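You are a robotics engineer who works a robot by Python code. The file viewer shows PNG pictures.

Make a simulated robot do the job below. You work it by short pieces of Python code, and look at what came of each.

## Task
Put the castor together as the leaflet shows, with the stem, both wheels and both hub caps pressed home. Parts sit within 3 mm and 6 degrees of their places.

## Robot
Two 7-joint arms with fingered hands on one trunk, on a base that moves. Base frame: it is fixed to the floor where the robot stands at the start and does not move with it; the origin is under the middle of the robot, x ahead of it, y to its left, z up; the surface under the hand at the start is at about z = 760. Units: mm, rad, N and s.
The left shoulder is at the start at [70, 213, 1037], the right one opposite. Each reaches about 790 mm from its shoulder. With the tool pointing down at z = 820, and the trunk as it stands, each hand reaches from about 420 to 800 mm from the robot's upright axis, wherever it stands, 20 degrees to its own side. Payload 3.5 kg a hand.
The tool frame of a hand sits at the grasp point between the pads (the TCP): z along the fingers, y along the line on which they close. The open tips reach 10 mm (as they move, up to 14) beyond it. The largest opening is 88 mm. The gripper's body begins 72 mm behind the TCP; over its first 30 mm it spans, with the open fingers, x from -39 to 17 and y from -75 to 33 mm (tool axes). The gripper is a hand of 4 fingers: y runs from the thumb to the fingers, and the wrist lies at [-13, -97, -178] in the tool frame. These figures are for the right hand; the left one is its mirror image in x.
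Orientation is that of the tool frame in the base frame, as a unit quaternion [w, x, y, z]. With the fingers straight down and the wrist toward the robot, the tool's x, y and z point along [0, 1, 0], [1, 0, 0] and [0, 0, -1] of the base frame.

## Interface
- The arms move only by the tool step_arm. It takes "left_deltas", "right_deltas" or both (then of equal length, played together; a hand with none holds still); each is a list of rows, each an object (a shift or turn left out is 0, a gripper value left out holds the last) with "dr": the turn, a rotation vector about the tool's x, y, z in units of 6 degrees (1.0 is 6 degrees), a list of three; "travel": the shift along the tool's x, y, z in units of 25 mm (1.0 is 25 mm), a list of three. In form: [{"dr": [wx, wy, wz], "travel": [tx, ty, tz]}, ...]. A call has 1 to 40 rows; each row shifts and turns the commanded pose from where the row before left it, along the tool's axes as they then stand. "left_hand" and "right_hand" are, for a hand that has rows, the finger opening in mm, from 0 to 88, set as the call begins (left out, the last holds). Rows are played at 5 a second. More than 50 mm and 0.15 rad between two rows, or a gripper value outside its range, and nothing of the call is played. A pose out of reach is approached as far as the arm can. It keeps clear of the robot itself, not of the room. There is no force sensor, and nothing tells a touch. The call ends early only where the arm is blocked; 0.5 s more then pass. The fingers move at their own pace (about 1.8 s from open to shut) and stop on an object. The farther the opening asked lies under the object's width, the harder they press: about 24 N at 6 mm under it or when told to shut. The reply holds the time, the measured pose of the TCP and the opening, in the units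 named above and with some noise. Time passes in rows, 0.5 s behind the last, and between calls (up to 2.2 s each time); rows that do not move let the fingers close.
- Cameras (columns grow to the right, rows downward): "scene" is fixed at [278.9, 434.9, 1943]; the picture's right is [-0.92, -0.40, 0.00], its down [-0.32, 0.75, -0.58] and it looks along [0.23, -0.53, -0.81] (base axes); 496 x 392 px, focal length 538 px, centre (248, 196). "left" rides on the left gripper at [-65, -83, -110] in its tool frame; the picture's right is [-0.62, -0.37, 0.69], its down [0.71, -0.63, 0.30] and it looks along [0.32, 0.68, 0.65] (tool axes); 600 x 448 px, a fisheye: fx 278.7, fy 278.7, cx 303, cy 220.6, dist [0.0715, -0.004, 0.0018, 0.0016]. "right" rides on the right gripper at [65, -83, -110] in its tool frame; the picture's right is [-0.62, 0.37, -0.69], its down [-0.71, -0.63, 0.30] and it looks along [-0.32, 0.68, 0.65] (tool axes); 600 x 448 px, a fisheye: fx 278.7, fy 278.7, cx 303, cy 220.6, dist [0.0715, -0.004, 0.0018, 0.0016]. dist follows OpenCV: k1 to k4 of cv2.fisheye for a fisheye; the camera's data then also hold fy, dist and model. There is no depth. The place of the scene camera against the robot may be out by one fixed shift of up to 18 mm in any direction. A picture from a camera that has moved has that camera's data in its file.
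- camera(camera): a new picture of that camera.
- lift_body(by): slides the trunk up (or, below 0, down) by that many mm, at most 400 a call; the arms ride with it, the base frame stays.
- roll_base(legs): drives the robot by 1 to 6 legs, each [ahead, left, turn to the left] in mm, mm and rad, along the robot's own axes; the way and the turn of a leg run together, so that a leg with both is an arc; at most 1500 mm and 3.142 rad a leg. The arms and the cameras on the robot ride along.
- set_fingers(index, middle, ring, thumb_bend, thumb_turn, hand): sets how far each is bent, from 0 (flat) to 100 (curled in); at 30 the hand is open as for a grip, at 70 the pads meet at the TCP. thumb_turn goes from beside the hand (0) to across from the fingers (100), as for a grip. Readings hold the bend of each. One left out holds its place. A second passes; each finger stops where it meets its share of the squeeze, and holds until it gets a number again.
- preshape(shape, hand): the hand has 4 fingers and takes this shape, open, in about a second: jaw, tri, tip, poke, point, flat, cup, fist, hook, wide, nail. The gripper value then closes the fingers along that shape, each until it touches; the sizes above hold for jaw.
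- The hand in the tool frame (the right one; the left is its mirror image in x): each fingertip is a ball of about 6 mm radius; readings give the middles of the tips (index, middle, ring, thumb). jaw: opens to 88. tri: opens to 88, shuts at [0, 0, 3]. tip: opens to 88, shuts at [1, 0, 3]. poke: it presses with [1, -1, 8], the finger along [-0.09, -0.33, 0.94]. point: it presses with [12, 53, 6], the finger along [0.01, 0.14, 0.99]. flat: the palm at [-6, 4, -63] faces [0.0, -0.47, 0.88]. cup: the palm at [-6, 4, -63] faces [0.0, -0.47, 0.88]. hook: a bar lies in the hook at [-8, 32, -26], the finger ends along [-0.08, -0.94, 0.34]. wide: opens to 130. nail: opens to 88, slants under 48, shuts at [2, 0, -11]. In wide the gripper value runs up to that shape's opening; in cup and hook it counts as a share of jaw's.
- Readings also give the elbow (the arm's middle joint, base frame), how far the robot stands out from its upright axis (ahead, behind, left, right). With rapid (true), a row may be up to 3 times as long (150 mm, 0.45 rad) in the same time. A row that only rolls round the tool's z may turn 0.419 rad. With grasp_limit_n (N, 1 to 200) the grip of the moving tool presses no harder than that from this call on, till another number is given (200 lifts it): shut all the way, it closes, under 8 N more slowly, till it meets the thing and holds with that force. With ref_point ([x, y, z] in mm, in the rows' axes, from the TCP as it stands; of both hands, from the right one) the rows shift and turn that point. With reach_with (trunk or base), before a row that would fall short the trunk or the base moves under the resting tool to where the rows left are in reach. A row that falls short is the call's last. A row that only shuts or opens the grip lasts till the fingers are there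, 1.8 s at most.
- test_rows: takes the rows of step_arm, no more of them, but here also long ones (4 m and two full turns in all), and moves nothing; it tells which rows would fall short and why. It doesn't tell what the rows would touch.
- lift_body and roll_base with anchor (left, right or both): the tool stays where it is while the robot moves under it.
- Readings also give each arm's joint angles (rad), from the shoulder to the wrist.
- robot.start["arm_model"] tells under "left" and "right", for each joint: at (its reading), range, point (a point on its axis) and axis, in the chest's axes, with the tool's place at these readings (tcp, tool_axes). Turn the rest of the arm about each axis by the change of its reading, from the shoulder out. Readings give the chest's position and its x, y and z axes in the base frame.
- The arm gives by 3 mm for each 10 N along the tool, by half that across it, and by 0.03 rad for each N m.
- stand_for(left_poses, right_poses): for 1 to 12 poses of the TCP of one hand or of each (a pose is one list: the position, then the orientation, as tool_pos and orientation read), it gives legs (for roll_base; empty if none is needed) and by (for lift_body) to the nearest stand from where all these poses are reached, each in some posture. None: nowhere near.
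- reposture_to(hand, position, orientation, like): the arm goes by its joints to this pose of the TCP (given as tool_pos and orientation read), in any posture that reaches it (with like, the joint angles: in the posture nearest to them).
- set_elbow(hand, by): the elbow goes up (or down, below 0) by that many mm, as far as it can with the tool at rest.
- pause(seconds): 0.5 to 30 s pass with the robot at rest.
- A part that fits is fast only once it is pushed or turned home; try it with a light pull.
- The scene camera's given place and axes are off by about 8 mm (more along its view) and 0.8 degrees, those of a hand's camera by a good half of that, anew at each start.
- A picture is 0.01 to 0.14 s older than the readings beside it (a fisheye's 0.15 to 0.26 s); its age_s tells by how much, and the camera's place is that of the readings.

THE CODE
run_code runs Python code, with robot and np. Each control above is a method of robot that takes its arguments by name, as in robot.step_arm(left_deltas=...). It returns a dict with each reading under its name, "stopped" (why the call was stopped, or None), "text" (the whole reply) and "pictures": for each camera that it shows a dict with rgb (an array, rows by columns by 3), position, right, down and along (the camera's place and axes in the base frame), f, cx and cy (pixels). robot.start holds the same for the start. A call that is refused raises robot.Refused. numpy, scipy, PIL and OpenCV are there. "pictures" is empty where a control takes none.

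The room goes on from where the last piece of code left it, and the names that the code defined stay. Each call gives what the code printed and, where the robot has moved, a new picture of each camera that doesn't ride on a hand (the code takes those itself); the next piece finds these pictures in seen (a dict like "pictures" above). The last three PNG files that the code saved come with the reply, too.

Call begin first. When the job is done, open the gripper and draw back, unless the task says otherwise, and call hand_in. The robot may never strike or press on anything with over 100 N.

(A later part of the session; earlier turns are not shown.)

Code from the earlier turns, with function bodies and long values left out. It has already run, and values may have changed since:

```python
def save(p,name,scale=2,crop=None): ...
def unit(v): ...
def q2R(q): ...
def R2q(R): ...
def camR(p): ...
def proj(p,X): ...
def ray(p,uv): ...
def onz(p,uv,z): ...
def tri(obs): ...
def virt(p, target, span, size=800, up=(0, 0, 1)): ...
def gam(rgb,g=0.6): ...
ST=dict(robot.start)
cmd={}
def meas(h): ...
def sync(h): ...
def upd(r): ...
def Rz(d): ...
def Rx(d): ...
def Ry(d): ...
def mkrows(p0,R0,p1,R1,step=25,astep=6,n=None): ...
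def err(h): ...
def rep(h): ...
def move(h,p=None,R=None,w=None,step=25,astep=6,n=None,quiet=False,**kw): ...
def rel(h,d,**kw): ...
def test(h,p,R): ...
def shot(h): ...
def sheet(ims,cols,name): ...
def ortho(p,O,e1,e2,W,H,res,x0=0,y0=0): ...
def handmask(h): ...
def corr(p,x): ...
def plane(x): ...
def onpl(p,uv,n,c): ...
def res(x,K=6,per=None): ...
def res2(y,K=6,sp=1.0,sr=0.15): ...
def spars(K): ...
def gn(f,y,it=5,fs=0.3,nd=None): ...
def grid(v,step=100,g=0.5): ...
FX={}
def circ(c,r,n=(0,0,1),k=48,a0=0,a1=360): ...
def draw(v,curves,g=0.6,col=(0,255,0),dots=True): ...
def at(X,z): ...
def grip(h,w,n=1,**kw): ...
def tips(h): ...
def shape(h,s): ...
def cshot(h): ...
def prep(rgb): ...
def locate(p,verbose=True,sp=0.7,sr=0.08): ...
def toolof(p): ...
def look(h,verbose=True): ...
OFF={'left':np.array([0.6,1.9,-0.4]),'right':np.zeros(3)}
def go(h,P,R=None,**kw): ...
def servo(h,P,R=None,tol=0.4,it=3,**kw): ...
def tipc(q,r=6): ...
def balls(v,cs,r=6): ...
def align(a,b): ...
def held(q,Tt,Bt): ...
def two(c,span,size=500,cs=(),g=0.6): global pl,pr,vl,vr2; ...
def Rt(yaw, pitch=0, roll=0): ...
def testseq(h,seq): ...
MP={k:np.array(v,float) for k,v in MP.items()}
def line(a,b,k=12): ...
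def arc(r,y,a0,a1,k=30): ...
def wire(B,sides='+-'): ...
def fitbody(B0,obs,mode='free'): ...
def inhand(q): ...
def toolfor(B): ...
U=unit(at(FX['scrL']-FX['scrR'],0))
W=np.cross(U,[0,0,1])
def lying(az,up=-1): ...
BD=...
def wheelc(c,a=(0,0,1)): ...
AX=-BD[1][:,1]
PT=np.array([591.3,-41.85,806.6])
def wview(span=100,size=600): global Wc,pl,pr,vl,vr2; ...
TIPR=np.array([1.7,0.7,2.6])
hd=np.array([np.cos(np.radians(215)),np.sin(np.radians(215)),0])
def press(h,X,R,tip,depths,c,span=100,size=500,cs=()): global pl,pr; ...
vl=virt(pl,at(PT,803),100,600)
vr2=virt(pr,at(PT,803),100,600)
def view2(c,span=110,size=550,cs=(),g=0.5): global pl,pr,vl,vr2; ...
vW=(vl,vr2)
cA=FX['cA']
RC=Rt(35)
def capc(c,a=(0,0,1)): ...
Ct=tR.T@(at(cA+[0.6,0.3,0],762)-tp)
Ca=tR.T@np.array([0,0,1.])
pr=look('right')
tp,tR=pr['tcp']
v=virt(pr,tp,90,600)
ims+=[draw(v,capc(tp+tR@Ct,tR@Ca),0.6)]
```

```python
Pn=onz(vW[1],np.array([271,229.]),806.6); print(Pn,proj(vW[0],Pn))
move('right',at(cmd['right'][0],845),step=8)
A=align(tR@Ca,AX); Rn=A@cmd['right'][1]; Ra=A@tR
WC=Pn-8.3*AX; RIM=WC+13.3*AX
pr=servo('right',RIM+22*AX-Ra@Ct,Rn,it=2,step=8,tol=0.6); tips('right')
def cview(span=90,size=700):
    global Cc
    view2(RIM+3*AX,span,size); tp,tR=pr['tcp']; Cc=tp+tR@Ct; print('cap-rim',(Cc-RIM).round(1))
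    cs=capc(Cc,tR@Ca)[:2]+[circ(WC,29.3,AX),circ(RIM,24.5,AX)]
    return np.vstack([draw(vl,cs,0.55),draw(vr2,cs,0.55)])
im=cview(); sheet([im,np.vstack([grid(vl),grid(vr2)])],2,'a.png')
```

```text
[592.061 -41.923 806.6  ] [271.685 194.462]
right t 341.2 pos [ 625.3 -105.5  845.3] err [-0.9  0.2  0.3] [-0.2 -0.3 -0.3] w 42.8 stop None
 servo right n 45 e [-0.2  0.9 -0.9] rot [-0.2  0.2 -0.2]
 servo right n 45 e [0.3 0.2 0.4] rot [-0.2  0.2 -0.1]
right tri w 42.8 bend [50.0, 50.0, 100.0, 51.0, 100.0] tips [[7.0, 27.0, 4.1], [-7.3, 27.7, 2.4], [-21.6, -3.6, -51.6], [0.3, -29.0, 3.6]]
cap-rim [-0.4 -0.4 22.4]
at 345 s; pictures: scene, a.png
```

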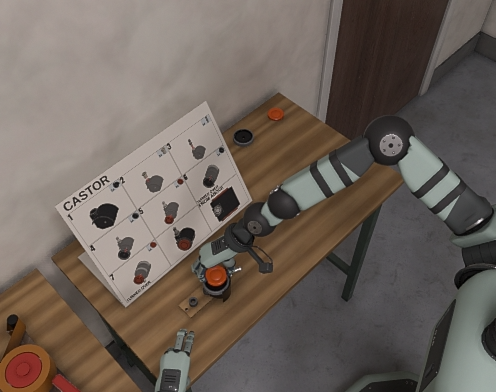

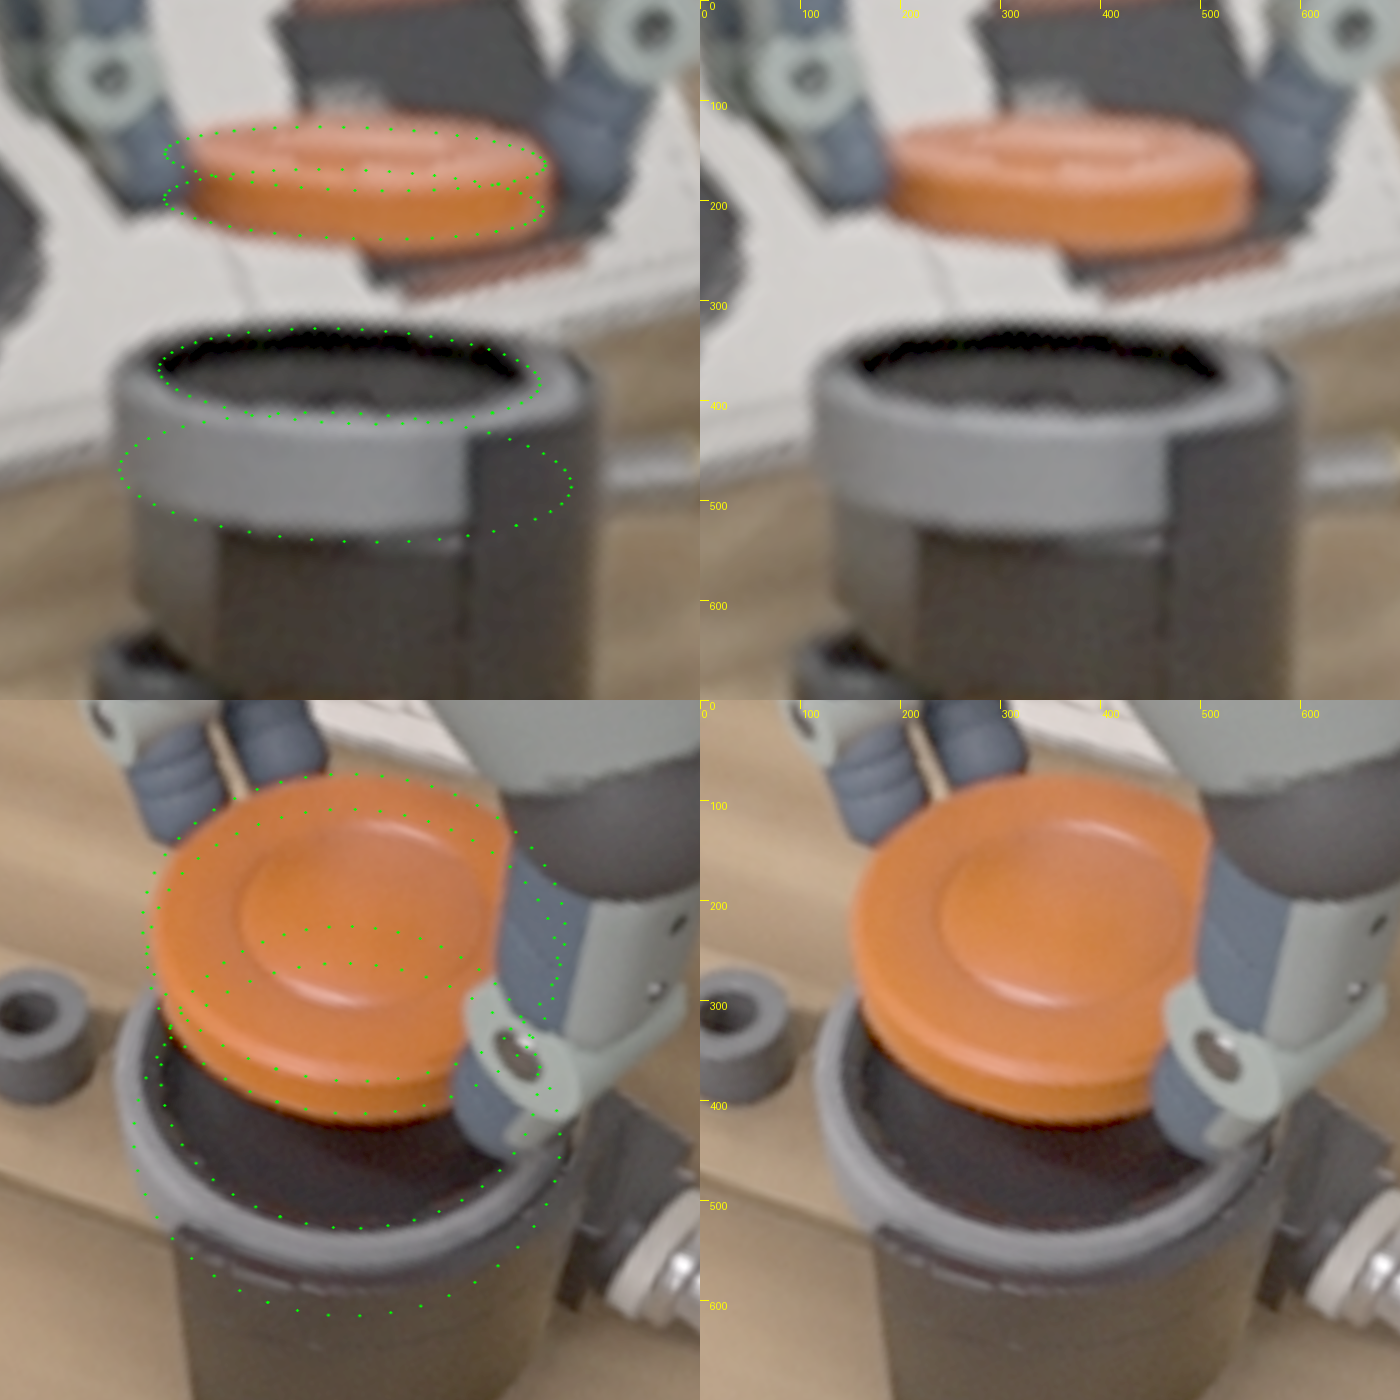

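```python
Cn,e=tri([(vl,(366,152)),(vr2,(362,213))]); tp,tR=pr['tcp']; print(Cn-(Cc+7*AX),e)
Ct=tR.T@(Cn-7.3*AX-tp); print(Ct)
pr=servo('right',RIM+[0.3,0.1,0]+3*AX-Ra@Ct,Rn,it=3,step=5,tol=0.35); tips('right')
im=cview(80,700); sheet([im,np.vstack([grid(vl),grid(vr2)])],2,'a.png')
```

```text
[-0.871 -0.937 -0.592] [0.2, 0.2]
[-0.343 -0.771  7.987]
 servo right n 47 e [-0.1 -0.1  0.6] rot [-0.2  0.3 -0.1]
 servo right n 47 e [-0.2 -0.1  0.6] rot [-0.2  0.3 -0.1]
 servo right n 47 e [ 0.1  0.2 -0.6] rot [-0.2  0.2 -0.1]
right tri w 42.8 bend [50.0, 50.0, 100.0, 51.0, 100.0] tips [[7.0, 27.0, 4.1], [-7.3, 27.7, 2.4], [-21.6, -3.6, -51.6], [0.3, -29.0, 3.6]]
cap-rim [0.3 0.2 2.4]
at 349 s; pictures: scene, a.png
```

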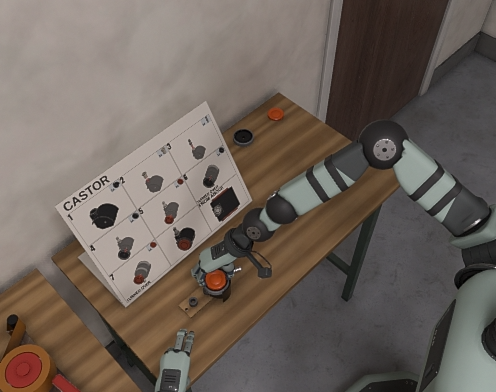

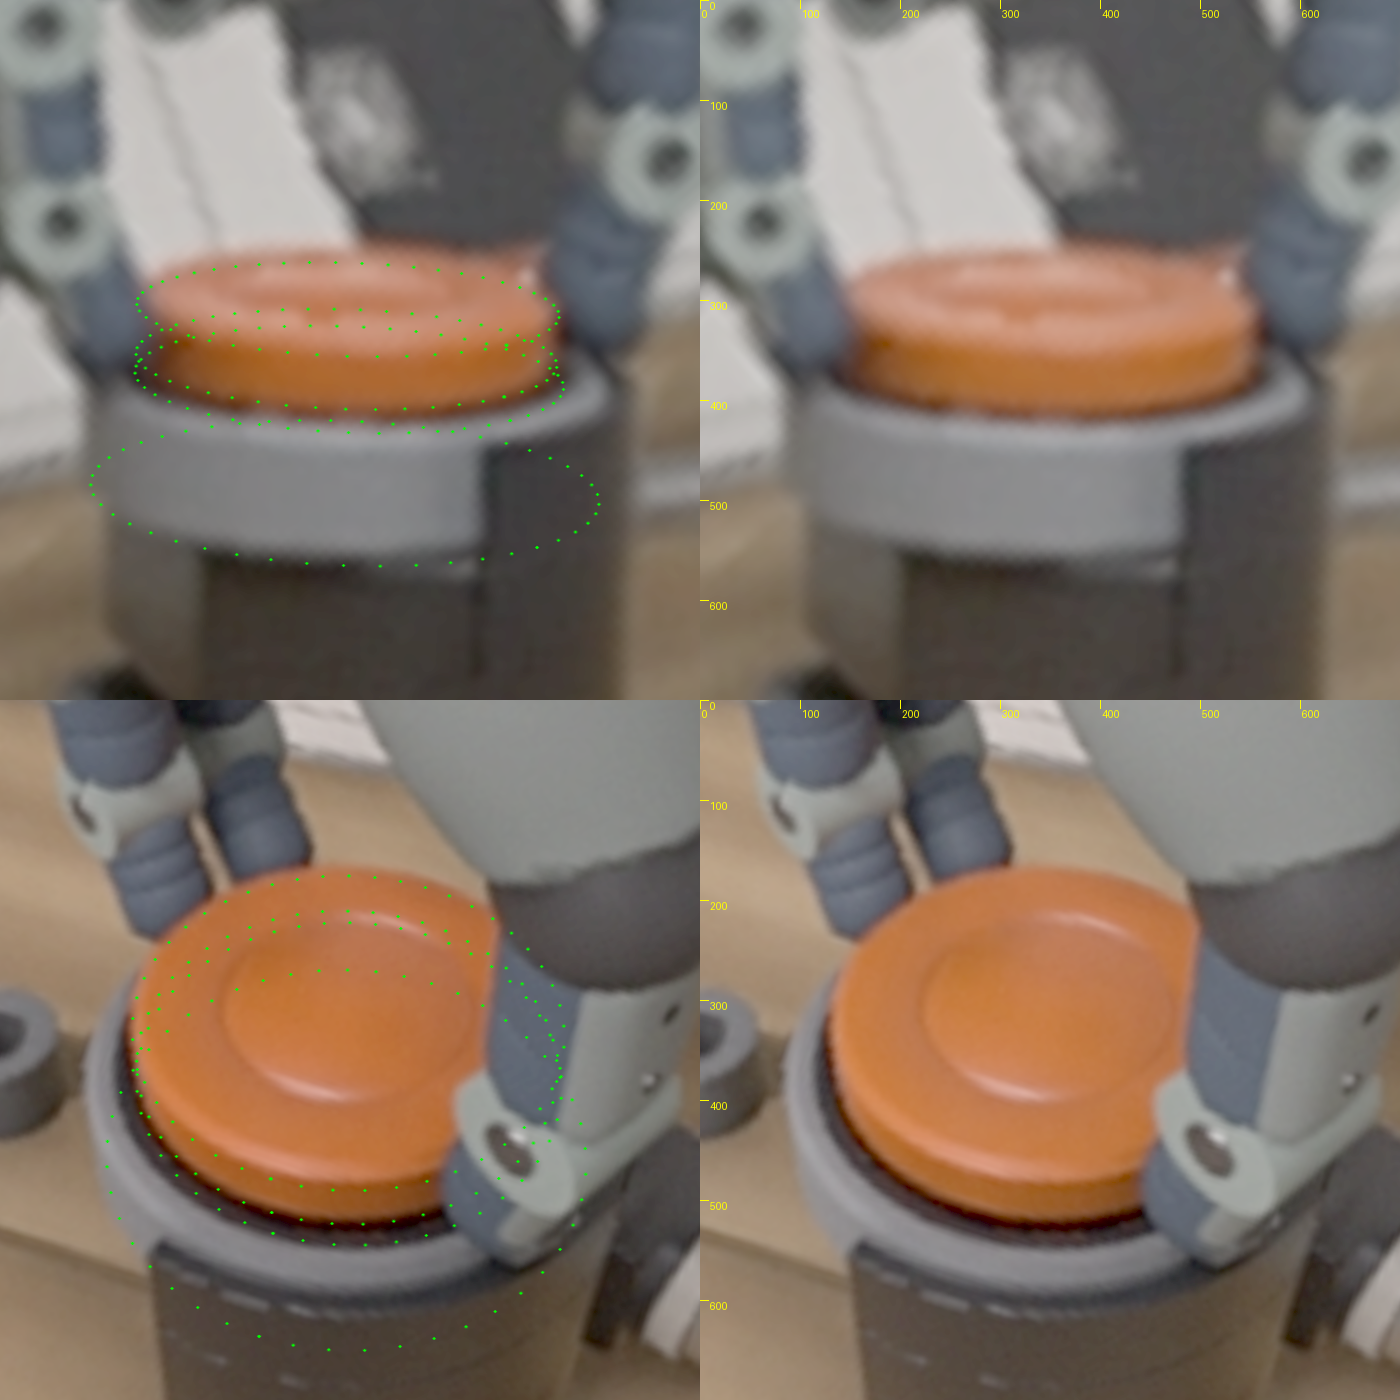

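```python
rel('right',-3.3*AX,step=1.2); upd(robot.pause(seconds=0.5)); ims=[cview(80,600)]
grip('right',56,4); rel('right',(0,0,30),step=8); upd(robot.pause(seconds=0.5))
ims+=[view2(RIM+3*AX,80,600)]
sheet(ims,2,'a.png')
```

```text
right t 349.4 pos [592.9 -41.9 821.8] err [-0.7 -0.1  1.8] [-0.1  0.1 -0.2] w 42.8 stop None
cap-rim [0.4 0.2 1.5]
right t 353.2 pos [591.2 -42.7 851. ] err [-2.4 -0.9  1. ] [-0.2  0.3 -0.2] w 55.6 stop None
at 354 s; pictures: scene, a.png
```

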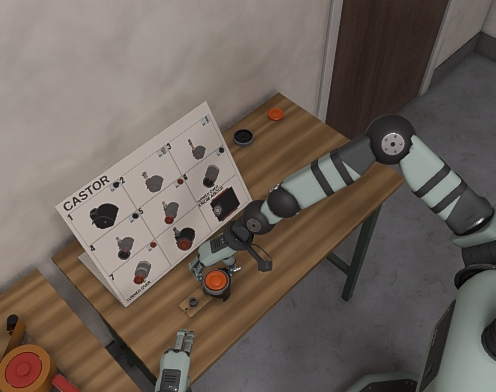

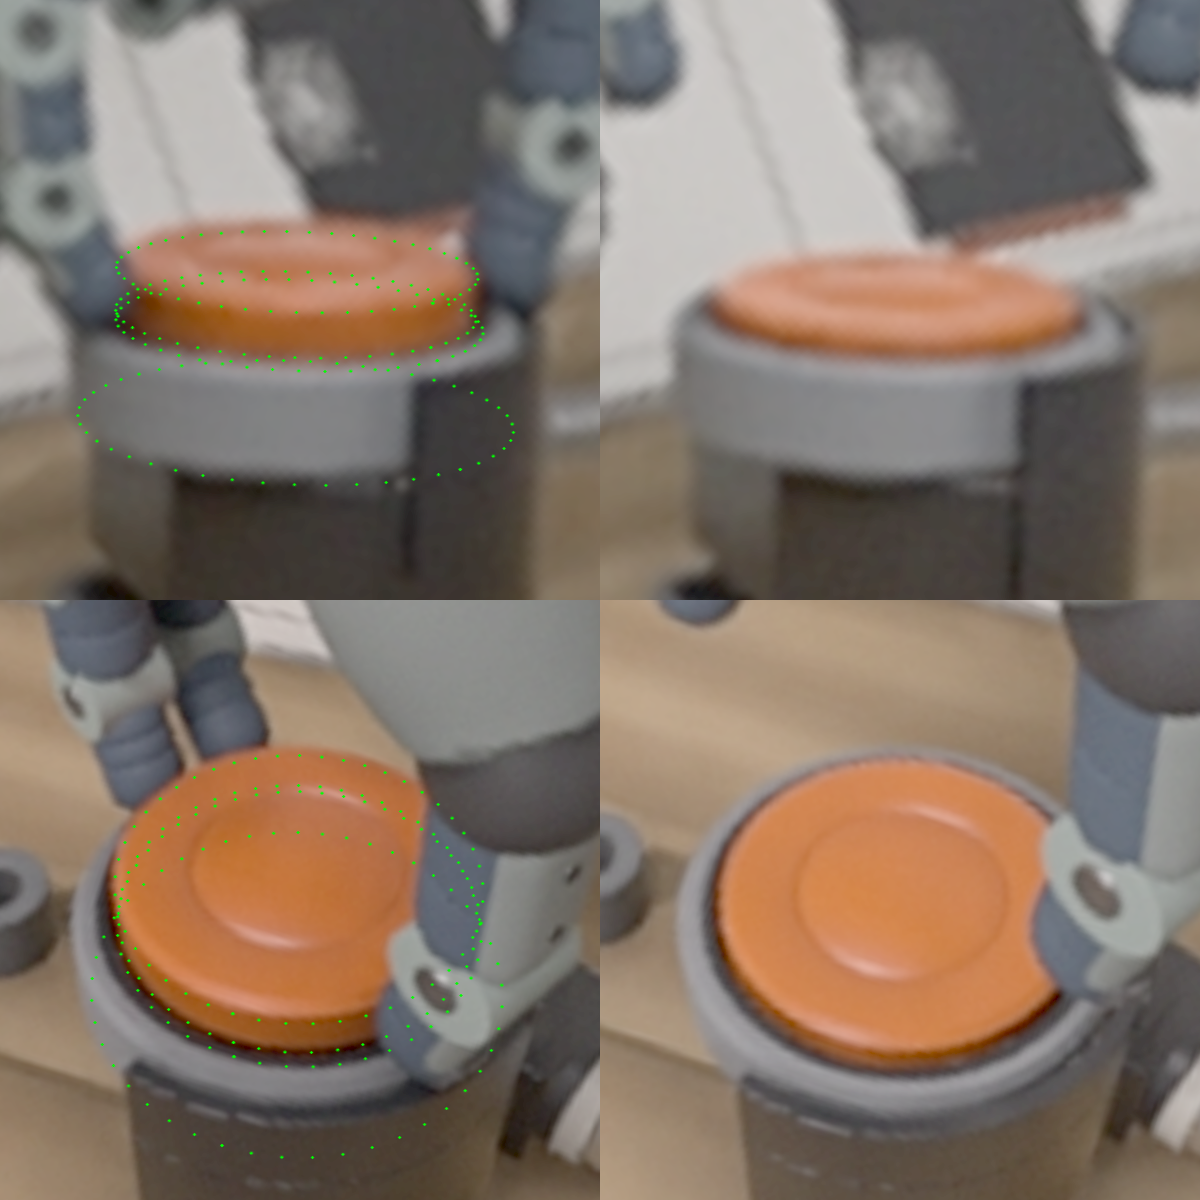

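```python
vb=(vl,vr2)
move('right',at(PT,875),Rt(10,17),step=12); shape('right','poke'); upd(robot.pause(seconds=1)); tips('right')
ims=press('right',at(RIM+4*hd,814.5),Rt(10,17),TIPR,[1,5,9,12],at(PT,806),cs=[circ(RIM+2*AX,24,AX)])
upd(robot.pause(seconds=0.5)); im=view2(RIM+3*AX,80,600)
sheet(ims,4,'a.png'); sheet([grid(vb[0]),grid(vl)],2,'b.png')
```

```text
right t 355.2 pos [591.4 -41.8 874.6] err [ 0.1  0.1 -0.4] [-0.3 -0.1  0.2] w 55.6 stop None
right poke w 0.1 bend [71.0, 93.0, 95.0, 100.0, 100.0] tips [[2.3, -1.9, 2.0], [-6.3, -2.5, -38.8], [-21.3, -5.7, -46.5], [4.6, -2.8, -34.2]]
 servo right n 70 e [0.5 0.9 0.9] rot [-0.4  0.   0.2]
 servo right n 72 e [0.1 0.1 0. ] rot [-0.4  0.   0.2]
depth 1 give [ 0.2 -0.2  1.8] ~N 6 tcp z 822.6 [2.2, -0.7, 2.0]
depth 5 give [ 0.  -0.2  5.4] ~N 18 tcp z 822.2 [2.6, -0.9, 1.5]
depth 9 give [ 1.3 -0.2  8.9] ~N 30 tcp z 821.7 [1.9, -0.1, 2.3]
depth 12 give [-0.1  0.3 11.7] ~N 39 tcp z 821.5 [1.1, 2.0, 3.3]
right t 370.4 pos [586.4 -46.7 855.6] err [-1.8  1.1  0.5] [-0.4 -0.   0.2] w 0.1 stop None
at 371 s; pictures: scene, a.png, b.png
```

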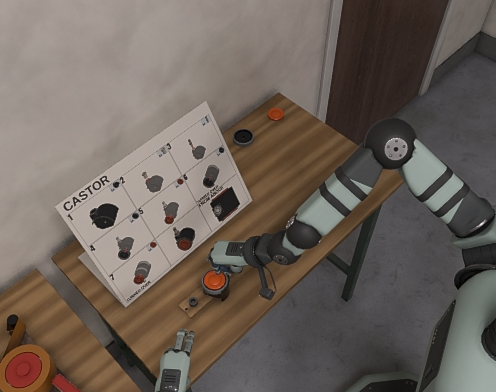

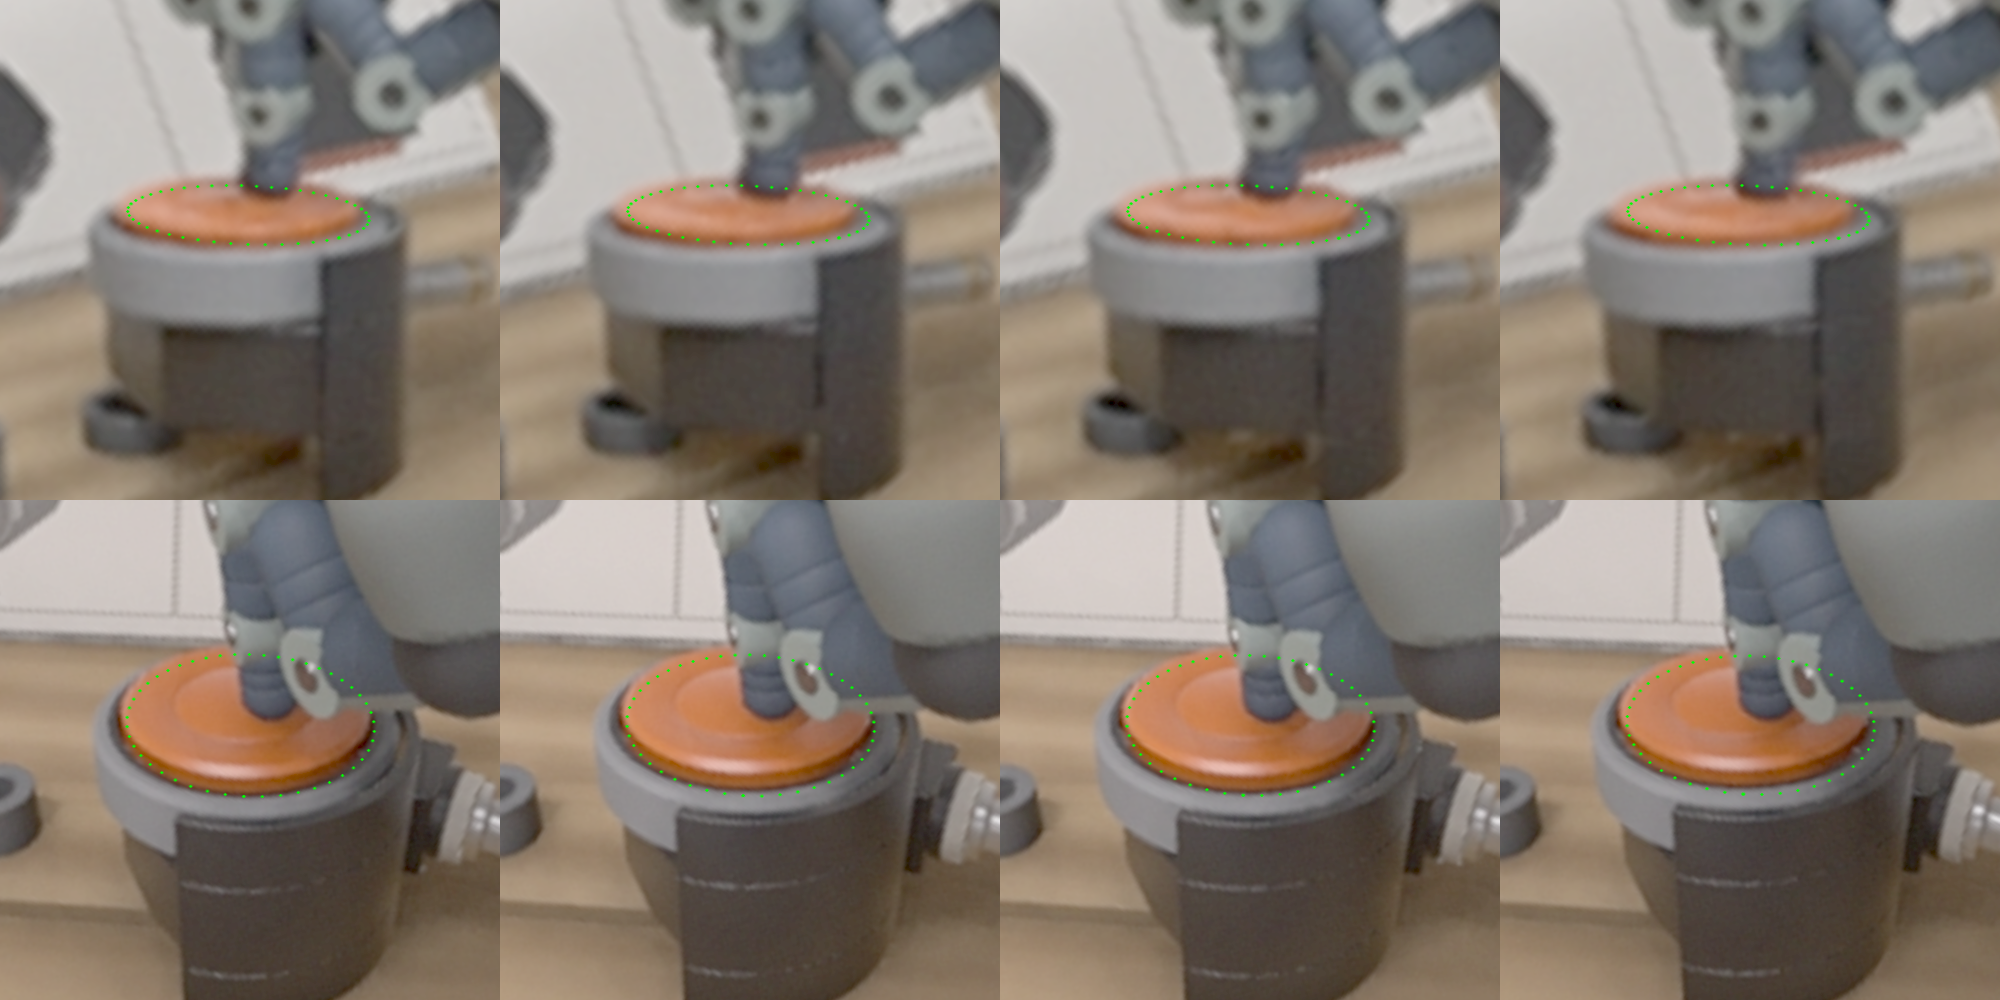

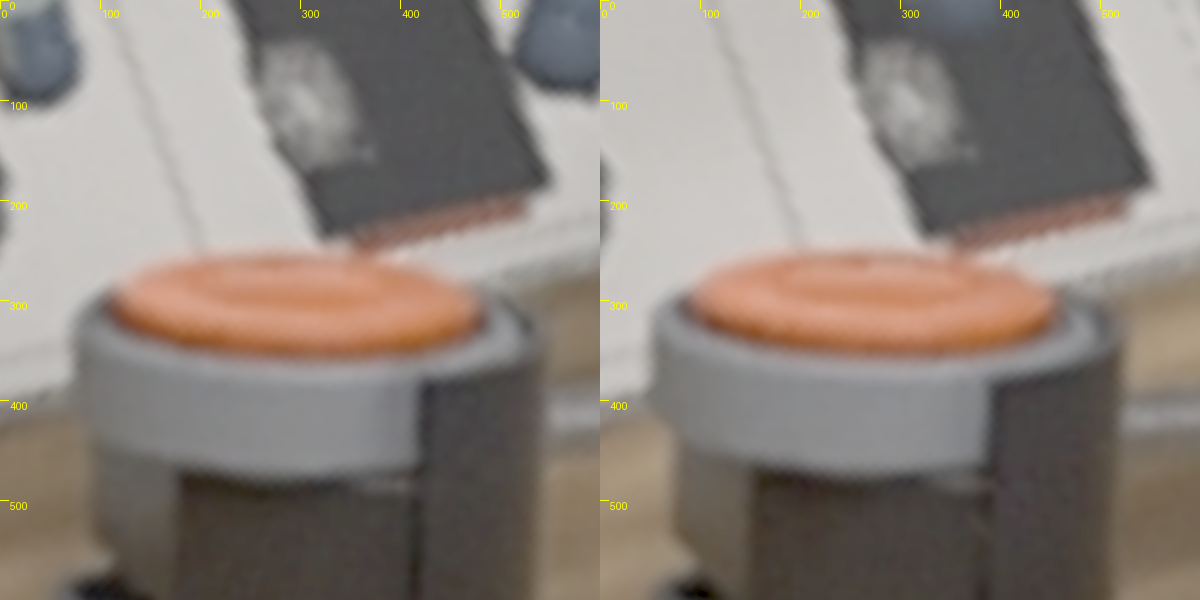

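```python
rel('right',(0,0,20),step=10,quiet=True); shape('right','tri'); move('right',(560,-75,870),Rt(20,10),w=84); upd(robot.pause(seconds=0.5))
view2(at(PT,792),140,700)
sheet([draw(vl,wire(BD,'+-'),0.5),draw(vr2,wire(BD,'+-'),0.5),grid(vl),grid(vr2)],2,'a.png')
def relR(B,ybody,zbody):
    y=unit(B[1]@np.array(ybody,float)); z=B[1]@np.array(zbody,float); z=unit(z-y*(z@y)); return np.stack([np.cross(y,z),y,z],1)
FL=np.array([545,-190.,0])
testseq('right',[(at(PT,850),Rt(47.5,0,-28)),(at(PT,806),Rt(47.5,0,-28)),(at(FL,840),Rt(47.5,0,-28)),(at(FL,830),Rt(47.5,0,62)),(at(FL,793),Rt(47.5,0,62))])
testseq('right',[(at(FL,850),Rt(47.5,0,-40)),(at(FL,795),Rt(47.5,0,-40)),(at(FL,830),Rt(47.5,0,50)),(at(FL,790),Rt(47.5,0,50))])
```

```text
right t 373.7 pos [558.2 -75.  870.3] err [-1.8  0.   0.3] [-0.  0.  0.] w 79.7 stop None
[5, 6, 10, 21, 22] every row is in reach
[6, 8, 19, 20] every row is in reach
at 374 s; pictures: scene, a.png
```

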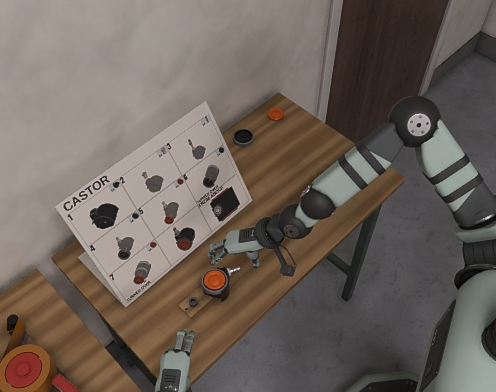

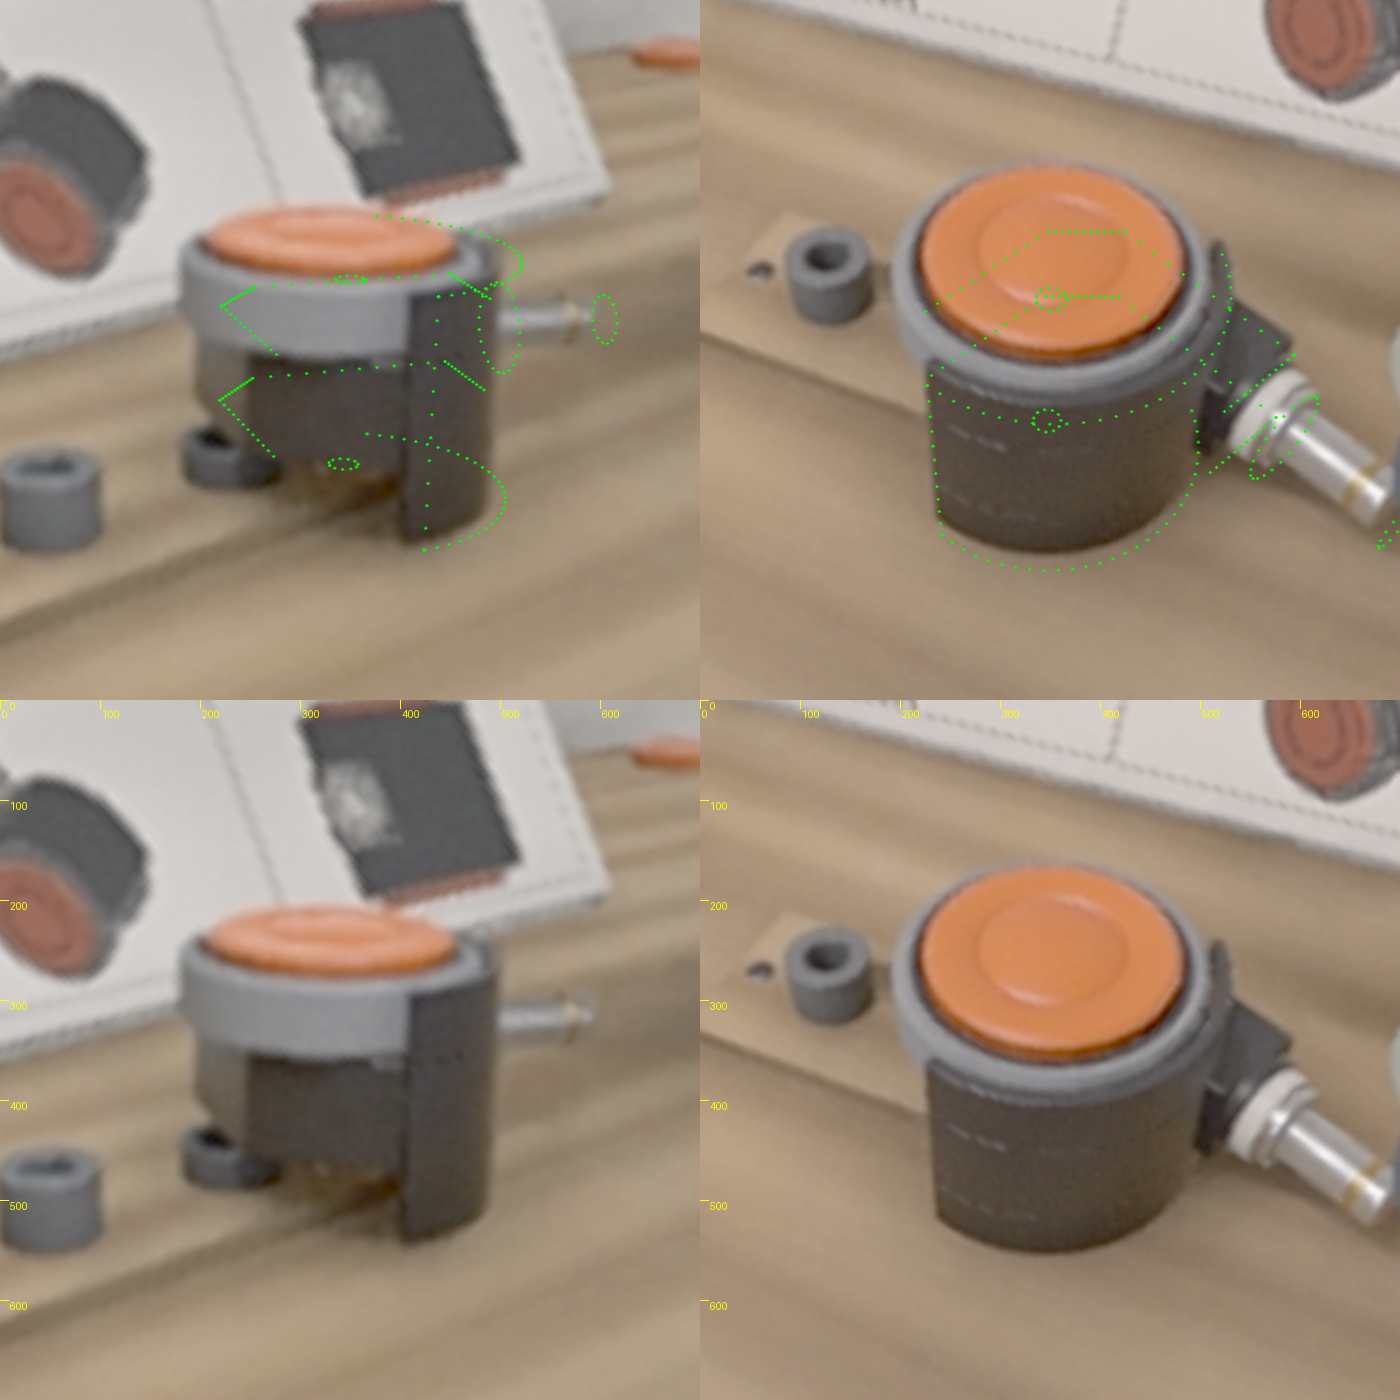

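```python
MP['cap-']=np.array([0,-28.3,0]); MP['cap+']=np.array([0,28.3,0])
BD=fitbody(BD,[(vl,'cap-',(330,234)),(vl,'hoodB-',(409,295)),(vl,'hoodB+',(402,545)),(vl,'stem',(585,317)),(vr2,'cap-',(352,248)),(vr2,'hoodB-',(226,360)),(vr2,'hoodB+',(236,512)),(vr2,'hoodF-',(520,240)),(vr2,'topF-',(592,341))],'free')
im0=[draw(vl,wire(BD,'+-'),0.5),draw(vr2,wire(BD,'+-'),0.5)]
lam=np.radians(28)
RG=relR(BD,(0,-0.08,-1),(-np.sin(lam),np.cos(lam),0))
G=BD[0]+BD[1]@np.array([0,-15,2.0])-1.5*RG[:,2]
print(G,RG[:,2],RG[:,1])
move('right',G-55*RG[:,2]+[0,0,10],RG,w=80,step=15)
pr=servo('right',G-25*RG[:,2],RG,it=2,step=8,tol=0.8)
pr=servo('right',G,RG,it=2,step=6,tol=0.6); tips('right')
view2(BD[0]+[0,0,10],130,700)
sheet(im0+[draw(v,balls(v,tipc(pr)),0.5) for v in (vl,vr2)],2,'a.png')
```

```text
body [596.6 -41.1 787.1] bx [-0.727  0.687  0.008] by [ 0.019  0.031 -0.999] bz [-0.687 -0.726 -0.035] res [0.3 0.6 0.5 0.6 0.1 0.1 0.8 0.3 0.5]
[594.314 -42.636 803.361] [ 0.407 -0.245 -0.88 ] [0.683 0.721 0.115]
right t 375.8 pos [571.3 -28.8 862.4] err [-0.6  0.4  0.6] [-0.1  0.3  0.2] w 79.6 stop None
 servo right n 34 e [-0.5 -0.7 -0.5] rot [0.1 0.3 0.1]
 servo right n 31 e [ 0.3 -1.1  0.2] rot [-0.   0.3  0.1]
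 servo right n 32 e [-0.5  0.5 -0.2] rot [-0.   0.4  0.1]
right tri w 79.6 bend [34.0, 34.0, 95.0, 32.0, 98.0] tips [[6.9, 46.0, 3.0], [-7.0, 45.8, 2.9], [-21.3, -5.7, -46.5], [0.6, -47.6, 2.0]]
at 381 s; pictures: scene, a.png
```

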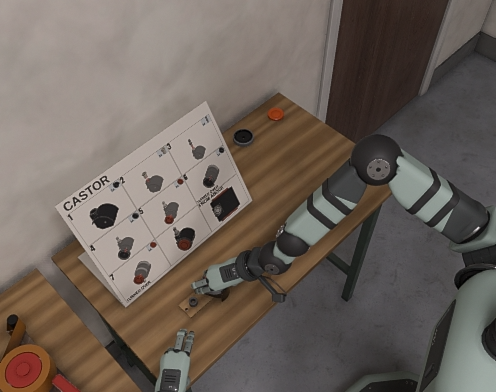

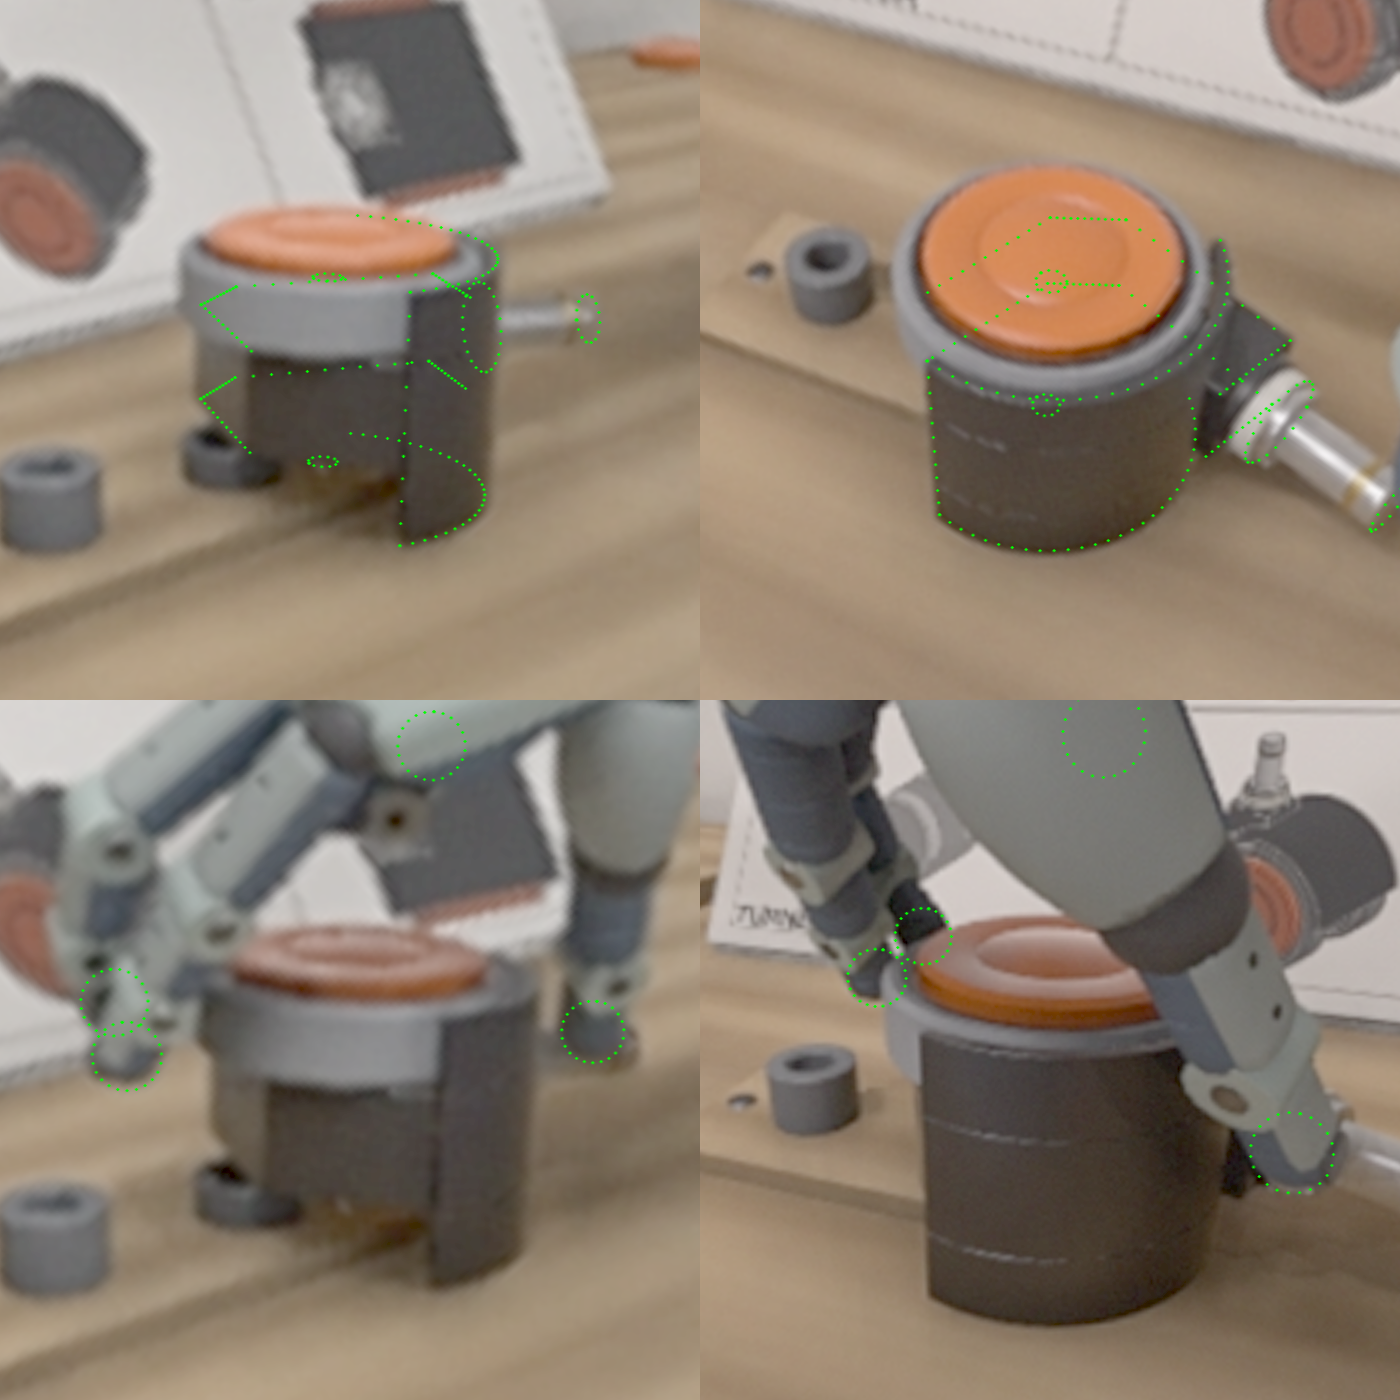

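```python
grip('right',67,4); grip('right',52,5,grasp_limit_n=20); upd(robot.pause(seconds=0.5)); tips('right')
view2(BD[0]+[0,0,10],130,600); tp,tR=pr['tcp']; BH=(tR.T@(BD[0]-tp),tR.T@BD[1])
ims=[draw(v,wire(BD),0.5) for v in (vl,vr2)]
rel('right',(0,0,12),step=3); upd(robot.pause(seconds=1)); tips('right')
view2(BD[0]+[0,0,15],130,600); B=inhand(pr)
sheet(ims+[draw(v,wire(B),0.5) for v in (vl,vr2)],2,'a.png')
```

```text
right tri w 52.8 bend [46.0, 47.0, 95.0, 46.0, 99.0] tips [[7.9, 32.2, 4.6], [-7.2, 31.1, 2.5], [-21.0, -5.2, -46.6], [0.1, -33.9, 1.2]]
right t 386.2 pos [592.8 -43.8 815.6] err [-1.9 -0.7  0.2] [-0.1  0.1 -0.1] w 51.2 stop None
right tri w 52.1 bend [46.0, 47.0, 95.0, 47.0, 100.0] tips [[7.9, 32.2, 4.6], [-7.2, 31.1, 2.5], [-21.0, -5.2, -46.6], [0.3, -31.4, 1.9]]
at 387 s; pictures: scene, a.png
```

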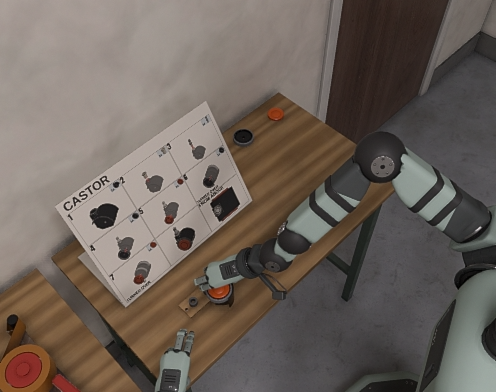

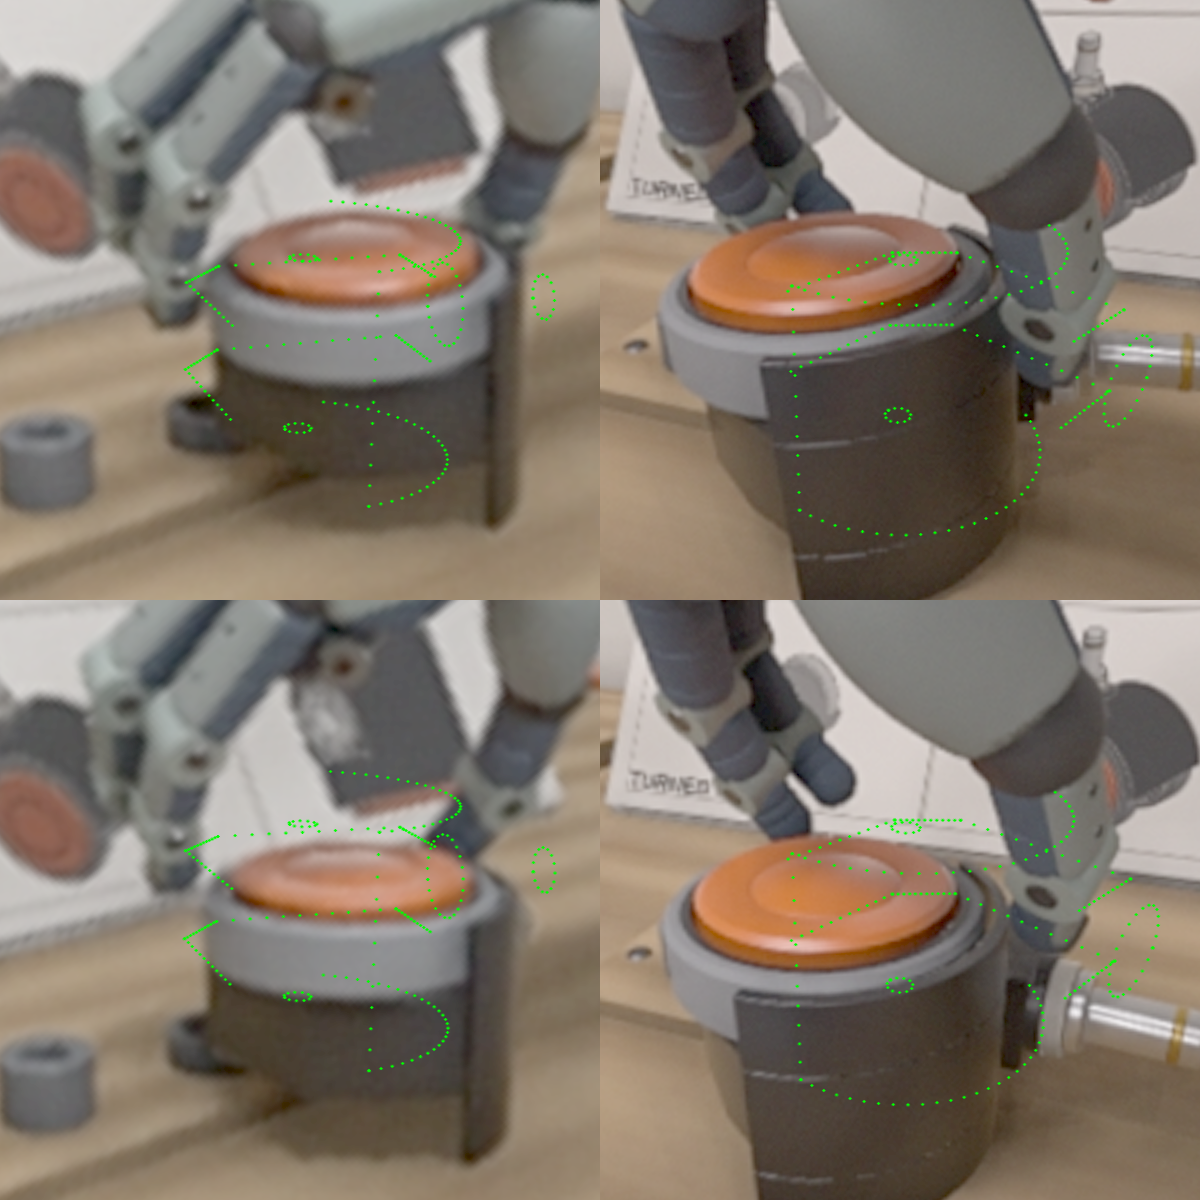

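```python
grip('right',80,4); rel('right',(0,0,50),step=10)
move('right',(560,-75,880),Rt(20,10),w=84); upd(robot.pause(seconds=0.5))
c=np.array([577,-35,785.])
view2(c,150,750)
sheet([grid(vl),grid(vr2)],2,'a.png')
```

```text
right t 390.2 pos [593.4 -42.4 867.1] err [-1.3  0.7  1.7] [-0.1  0.1 -0.1] w 80.8 stop None
right t 392.0 pos [558.8 -73.3 880.9] err [-1.2  1.7  0.9] [-0.2  0.2  0.1] w 81.6 stop None
at 393 s; pictures: scene, a.png
```

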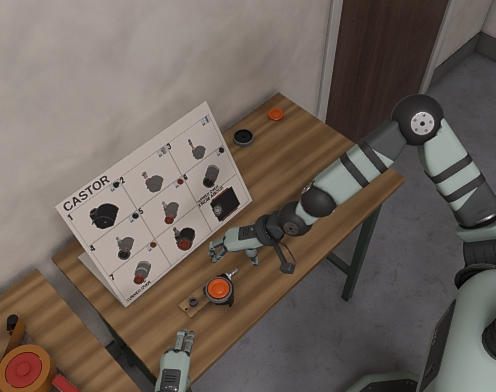

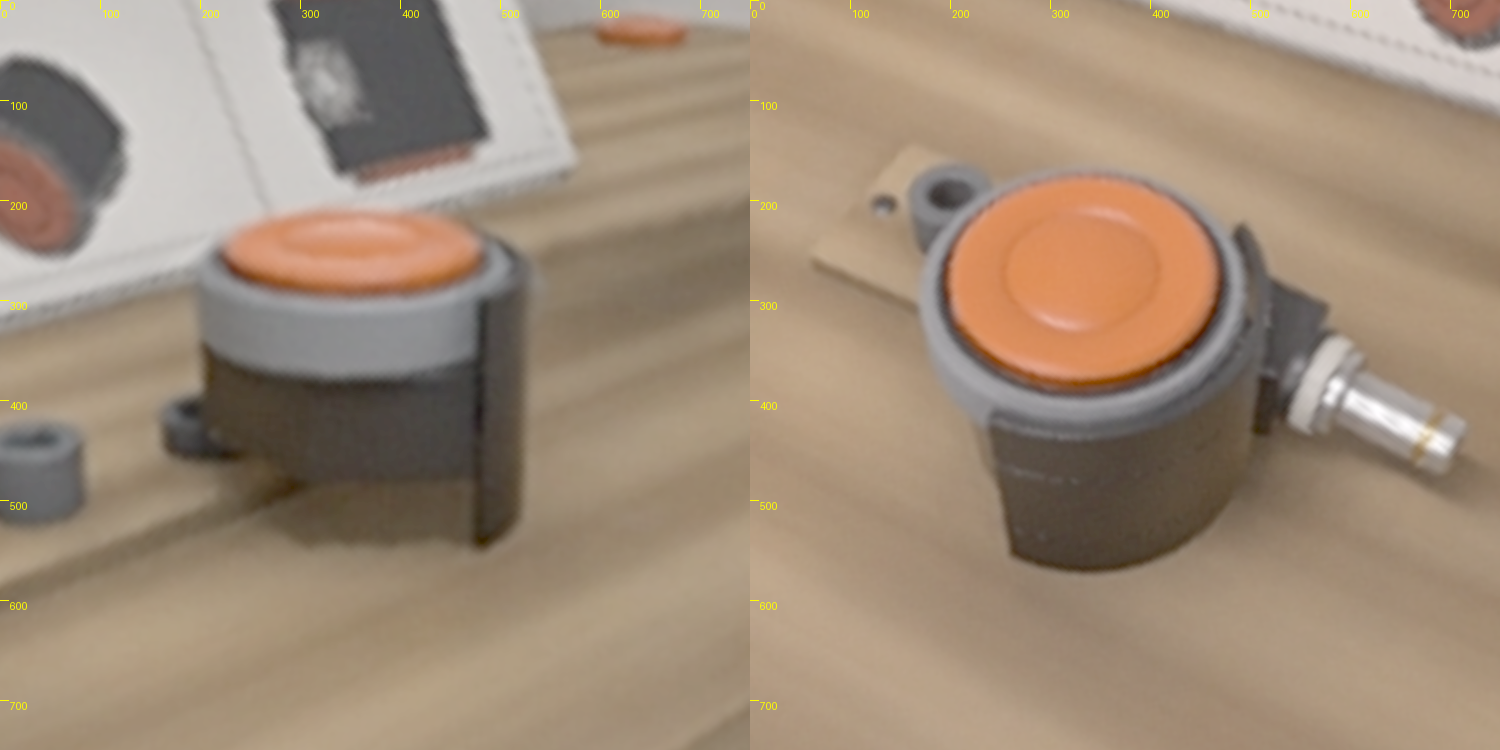

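```python
BD=fitbody((np.array([577,-35,786.]),Rz(20)@BD[1]),[(vl,'cap-',(352,243)),(vl,'hoodB-',(480,299)),(vl,'hoodB+',(477,549)),(vr2,'cap-',(333,268)),(vr2,'hoodB-',(239,419)),(vr2,'hoodB+',(262,553)),(vr2,'hoodF-',(494,224)),(vr2,'topF-',(578,307)),(vr2,'stem',(703,447))],'free')
for k in ['pin+','hoodB+','hoodF+','botF+','botB+','chamF+']: 
    X=BD[0]+BD[1]@MP[k]; d=X-FX['corner']; print(k,X.round(1),'u,w',round(d@U,1),round(d@W,1))
sheet([draw(vl,wire(BD,'+-'),0.5),draw(vr2,wire(BD,'+-'),0.5)],2,'a.png'); upd(robot.pause(seconds=0.5));
```

```text
body [578.8 -27.  785.7] bx [-0.899  0.437 -0.008] by [ 0.009  0.002 -1.   ] bz [-0.437 -0.899 -0.006] res [0.3 0.7 0.3 0.2 0.5 0.2 0.7 0.3 1.1]
pin+ [579.  -27.  766.2] u,w 18.3 -9.2
hoodB+ [547.6 -15.7 760.6] u,w 17.7 -42.5
hoodF+ [597.2 -54.7 761. ] u,w -1.2 17.8
botF+ [605.  -16.9 775.8] u,w 37.0 11.5
botB+ [574.6  -2.1 775.5] u,w 40.0 -22.1
chamF+ [610.8 -32.1 775.8] u,w 24.8 22.4
at 393 s; pictures: scene, a.png
```

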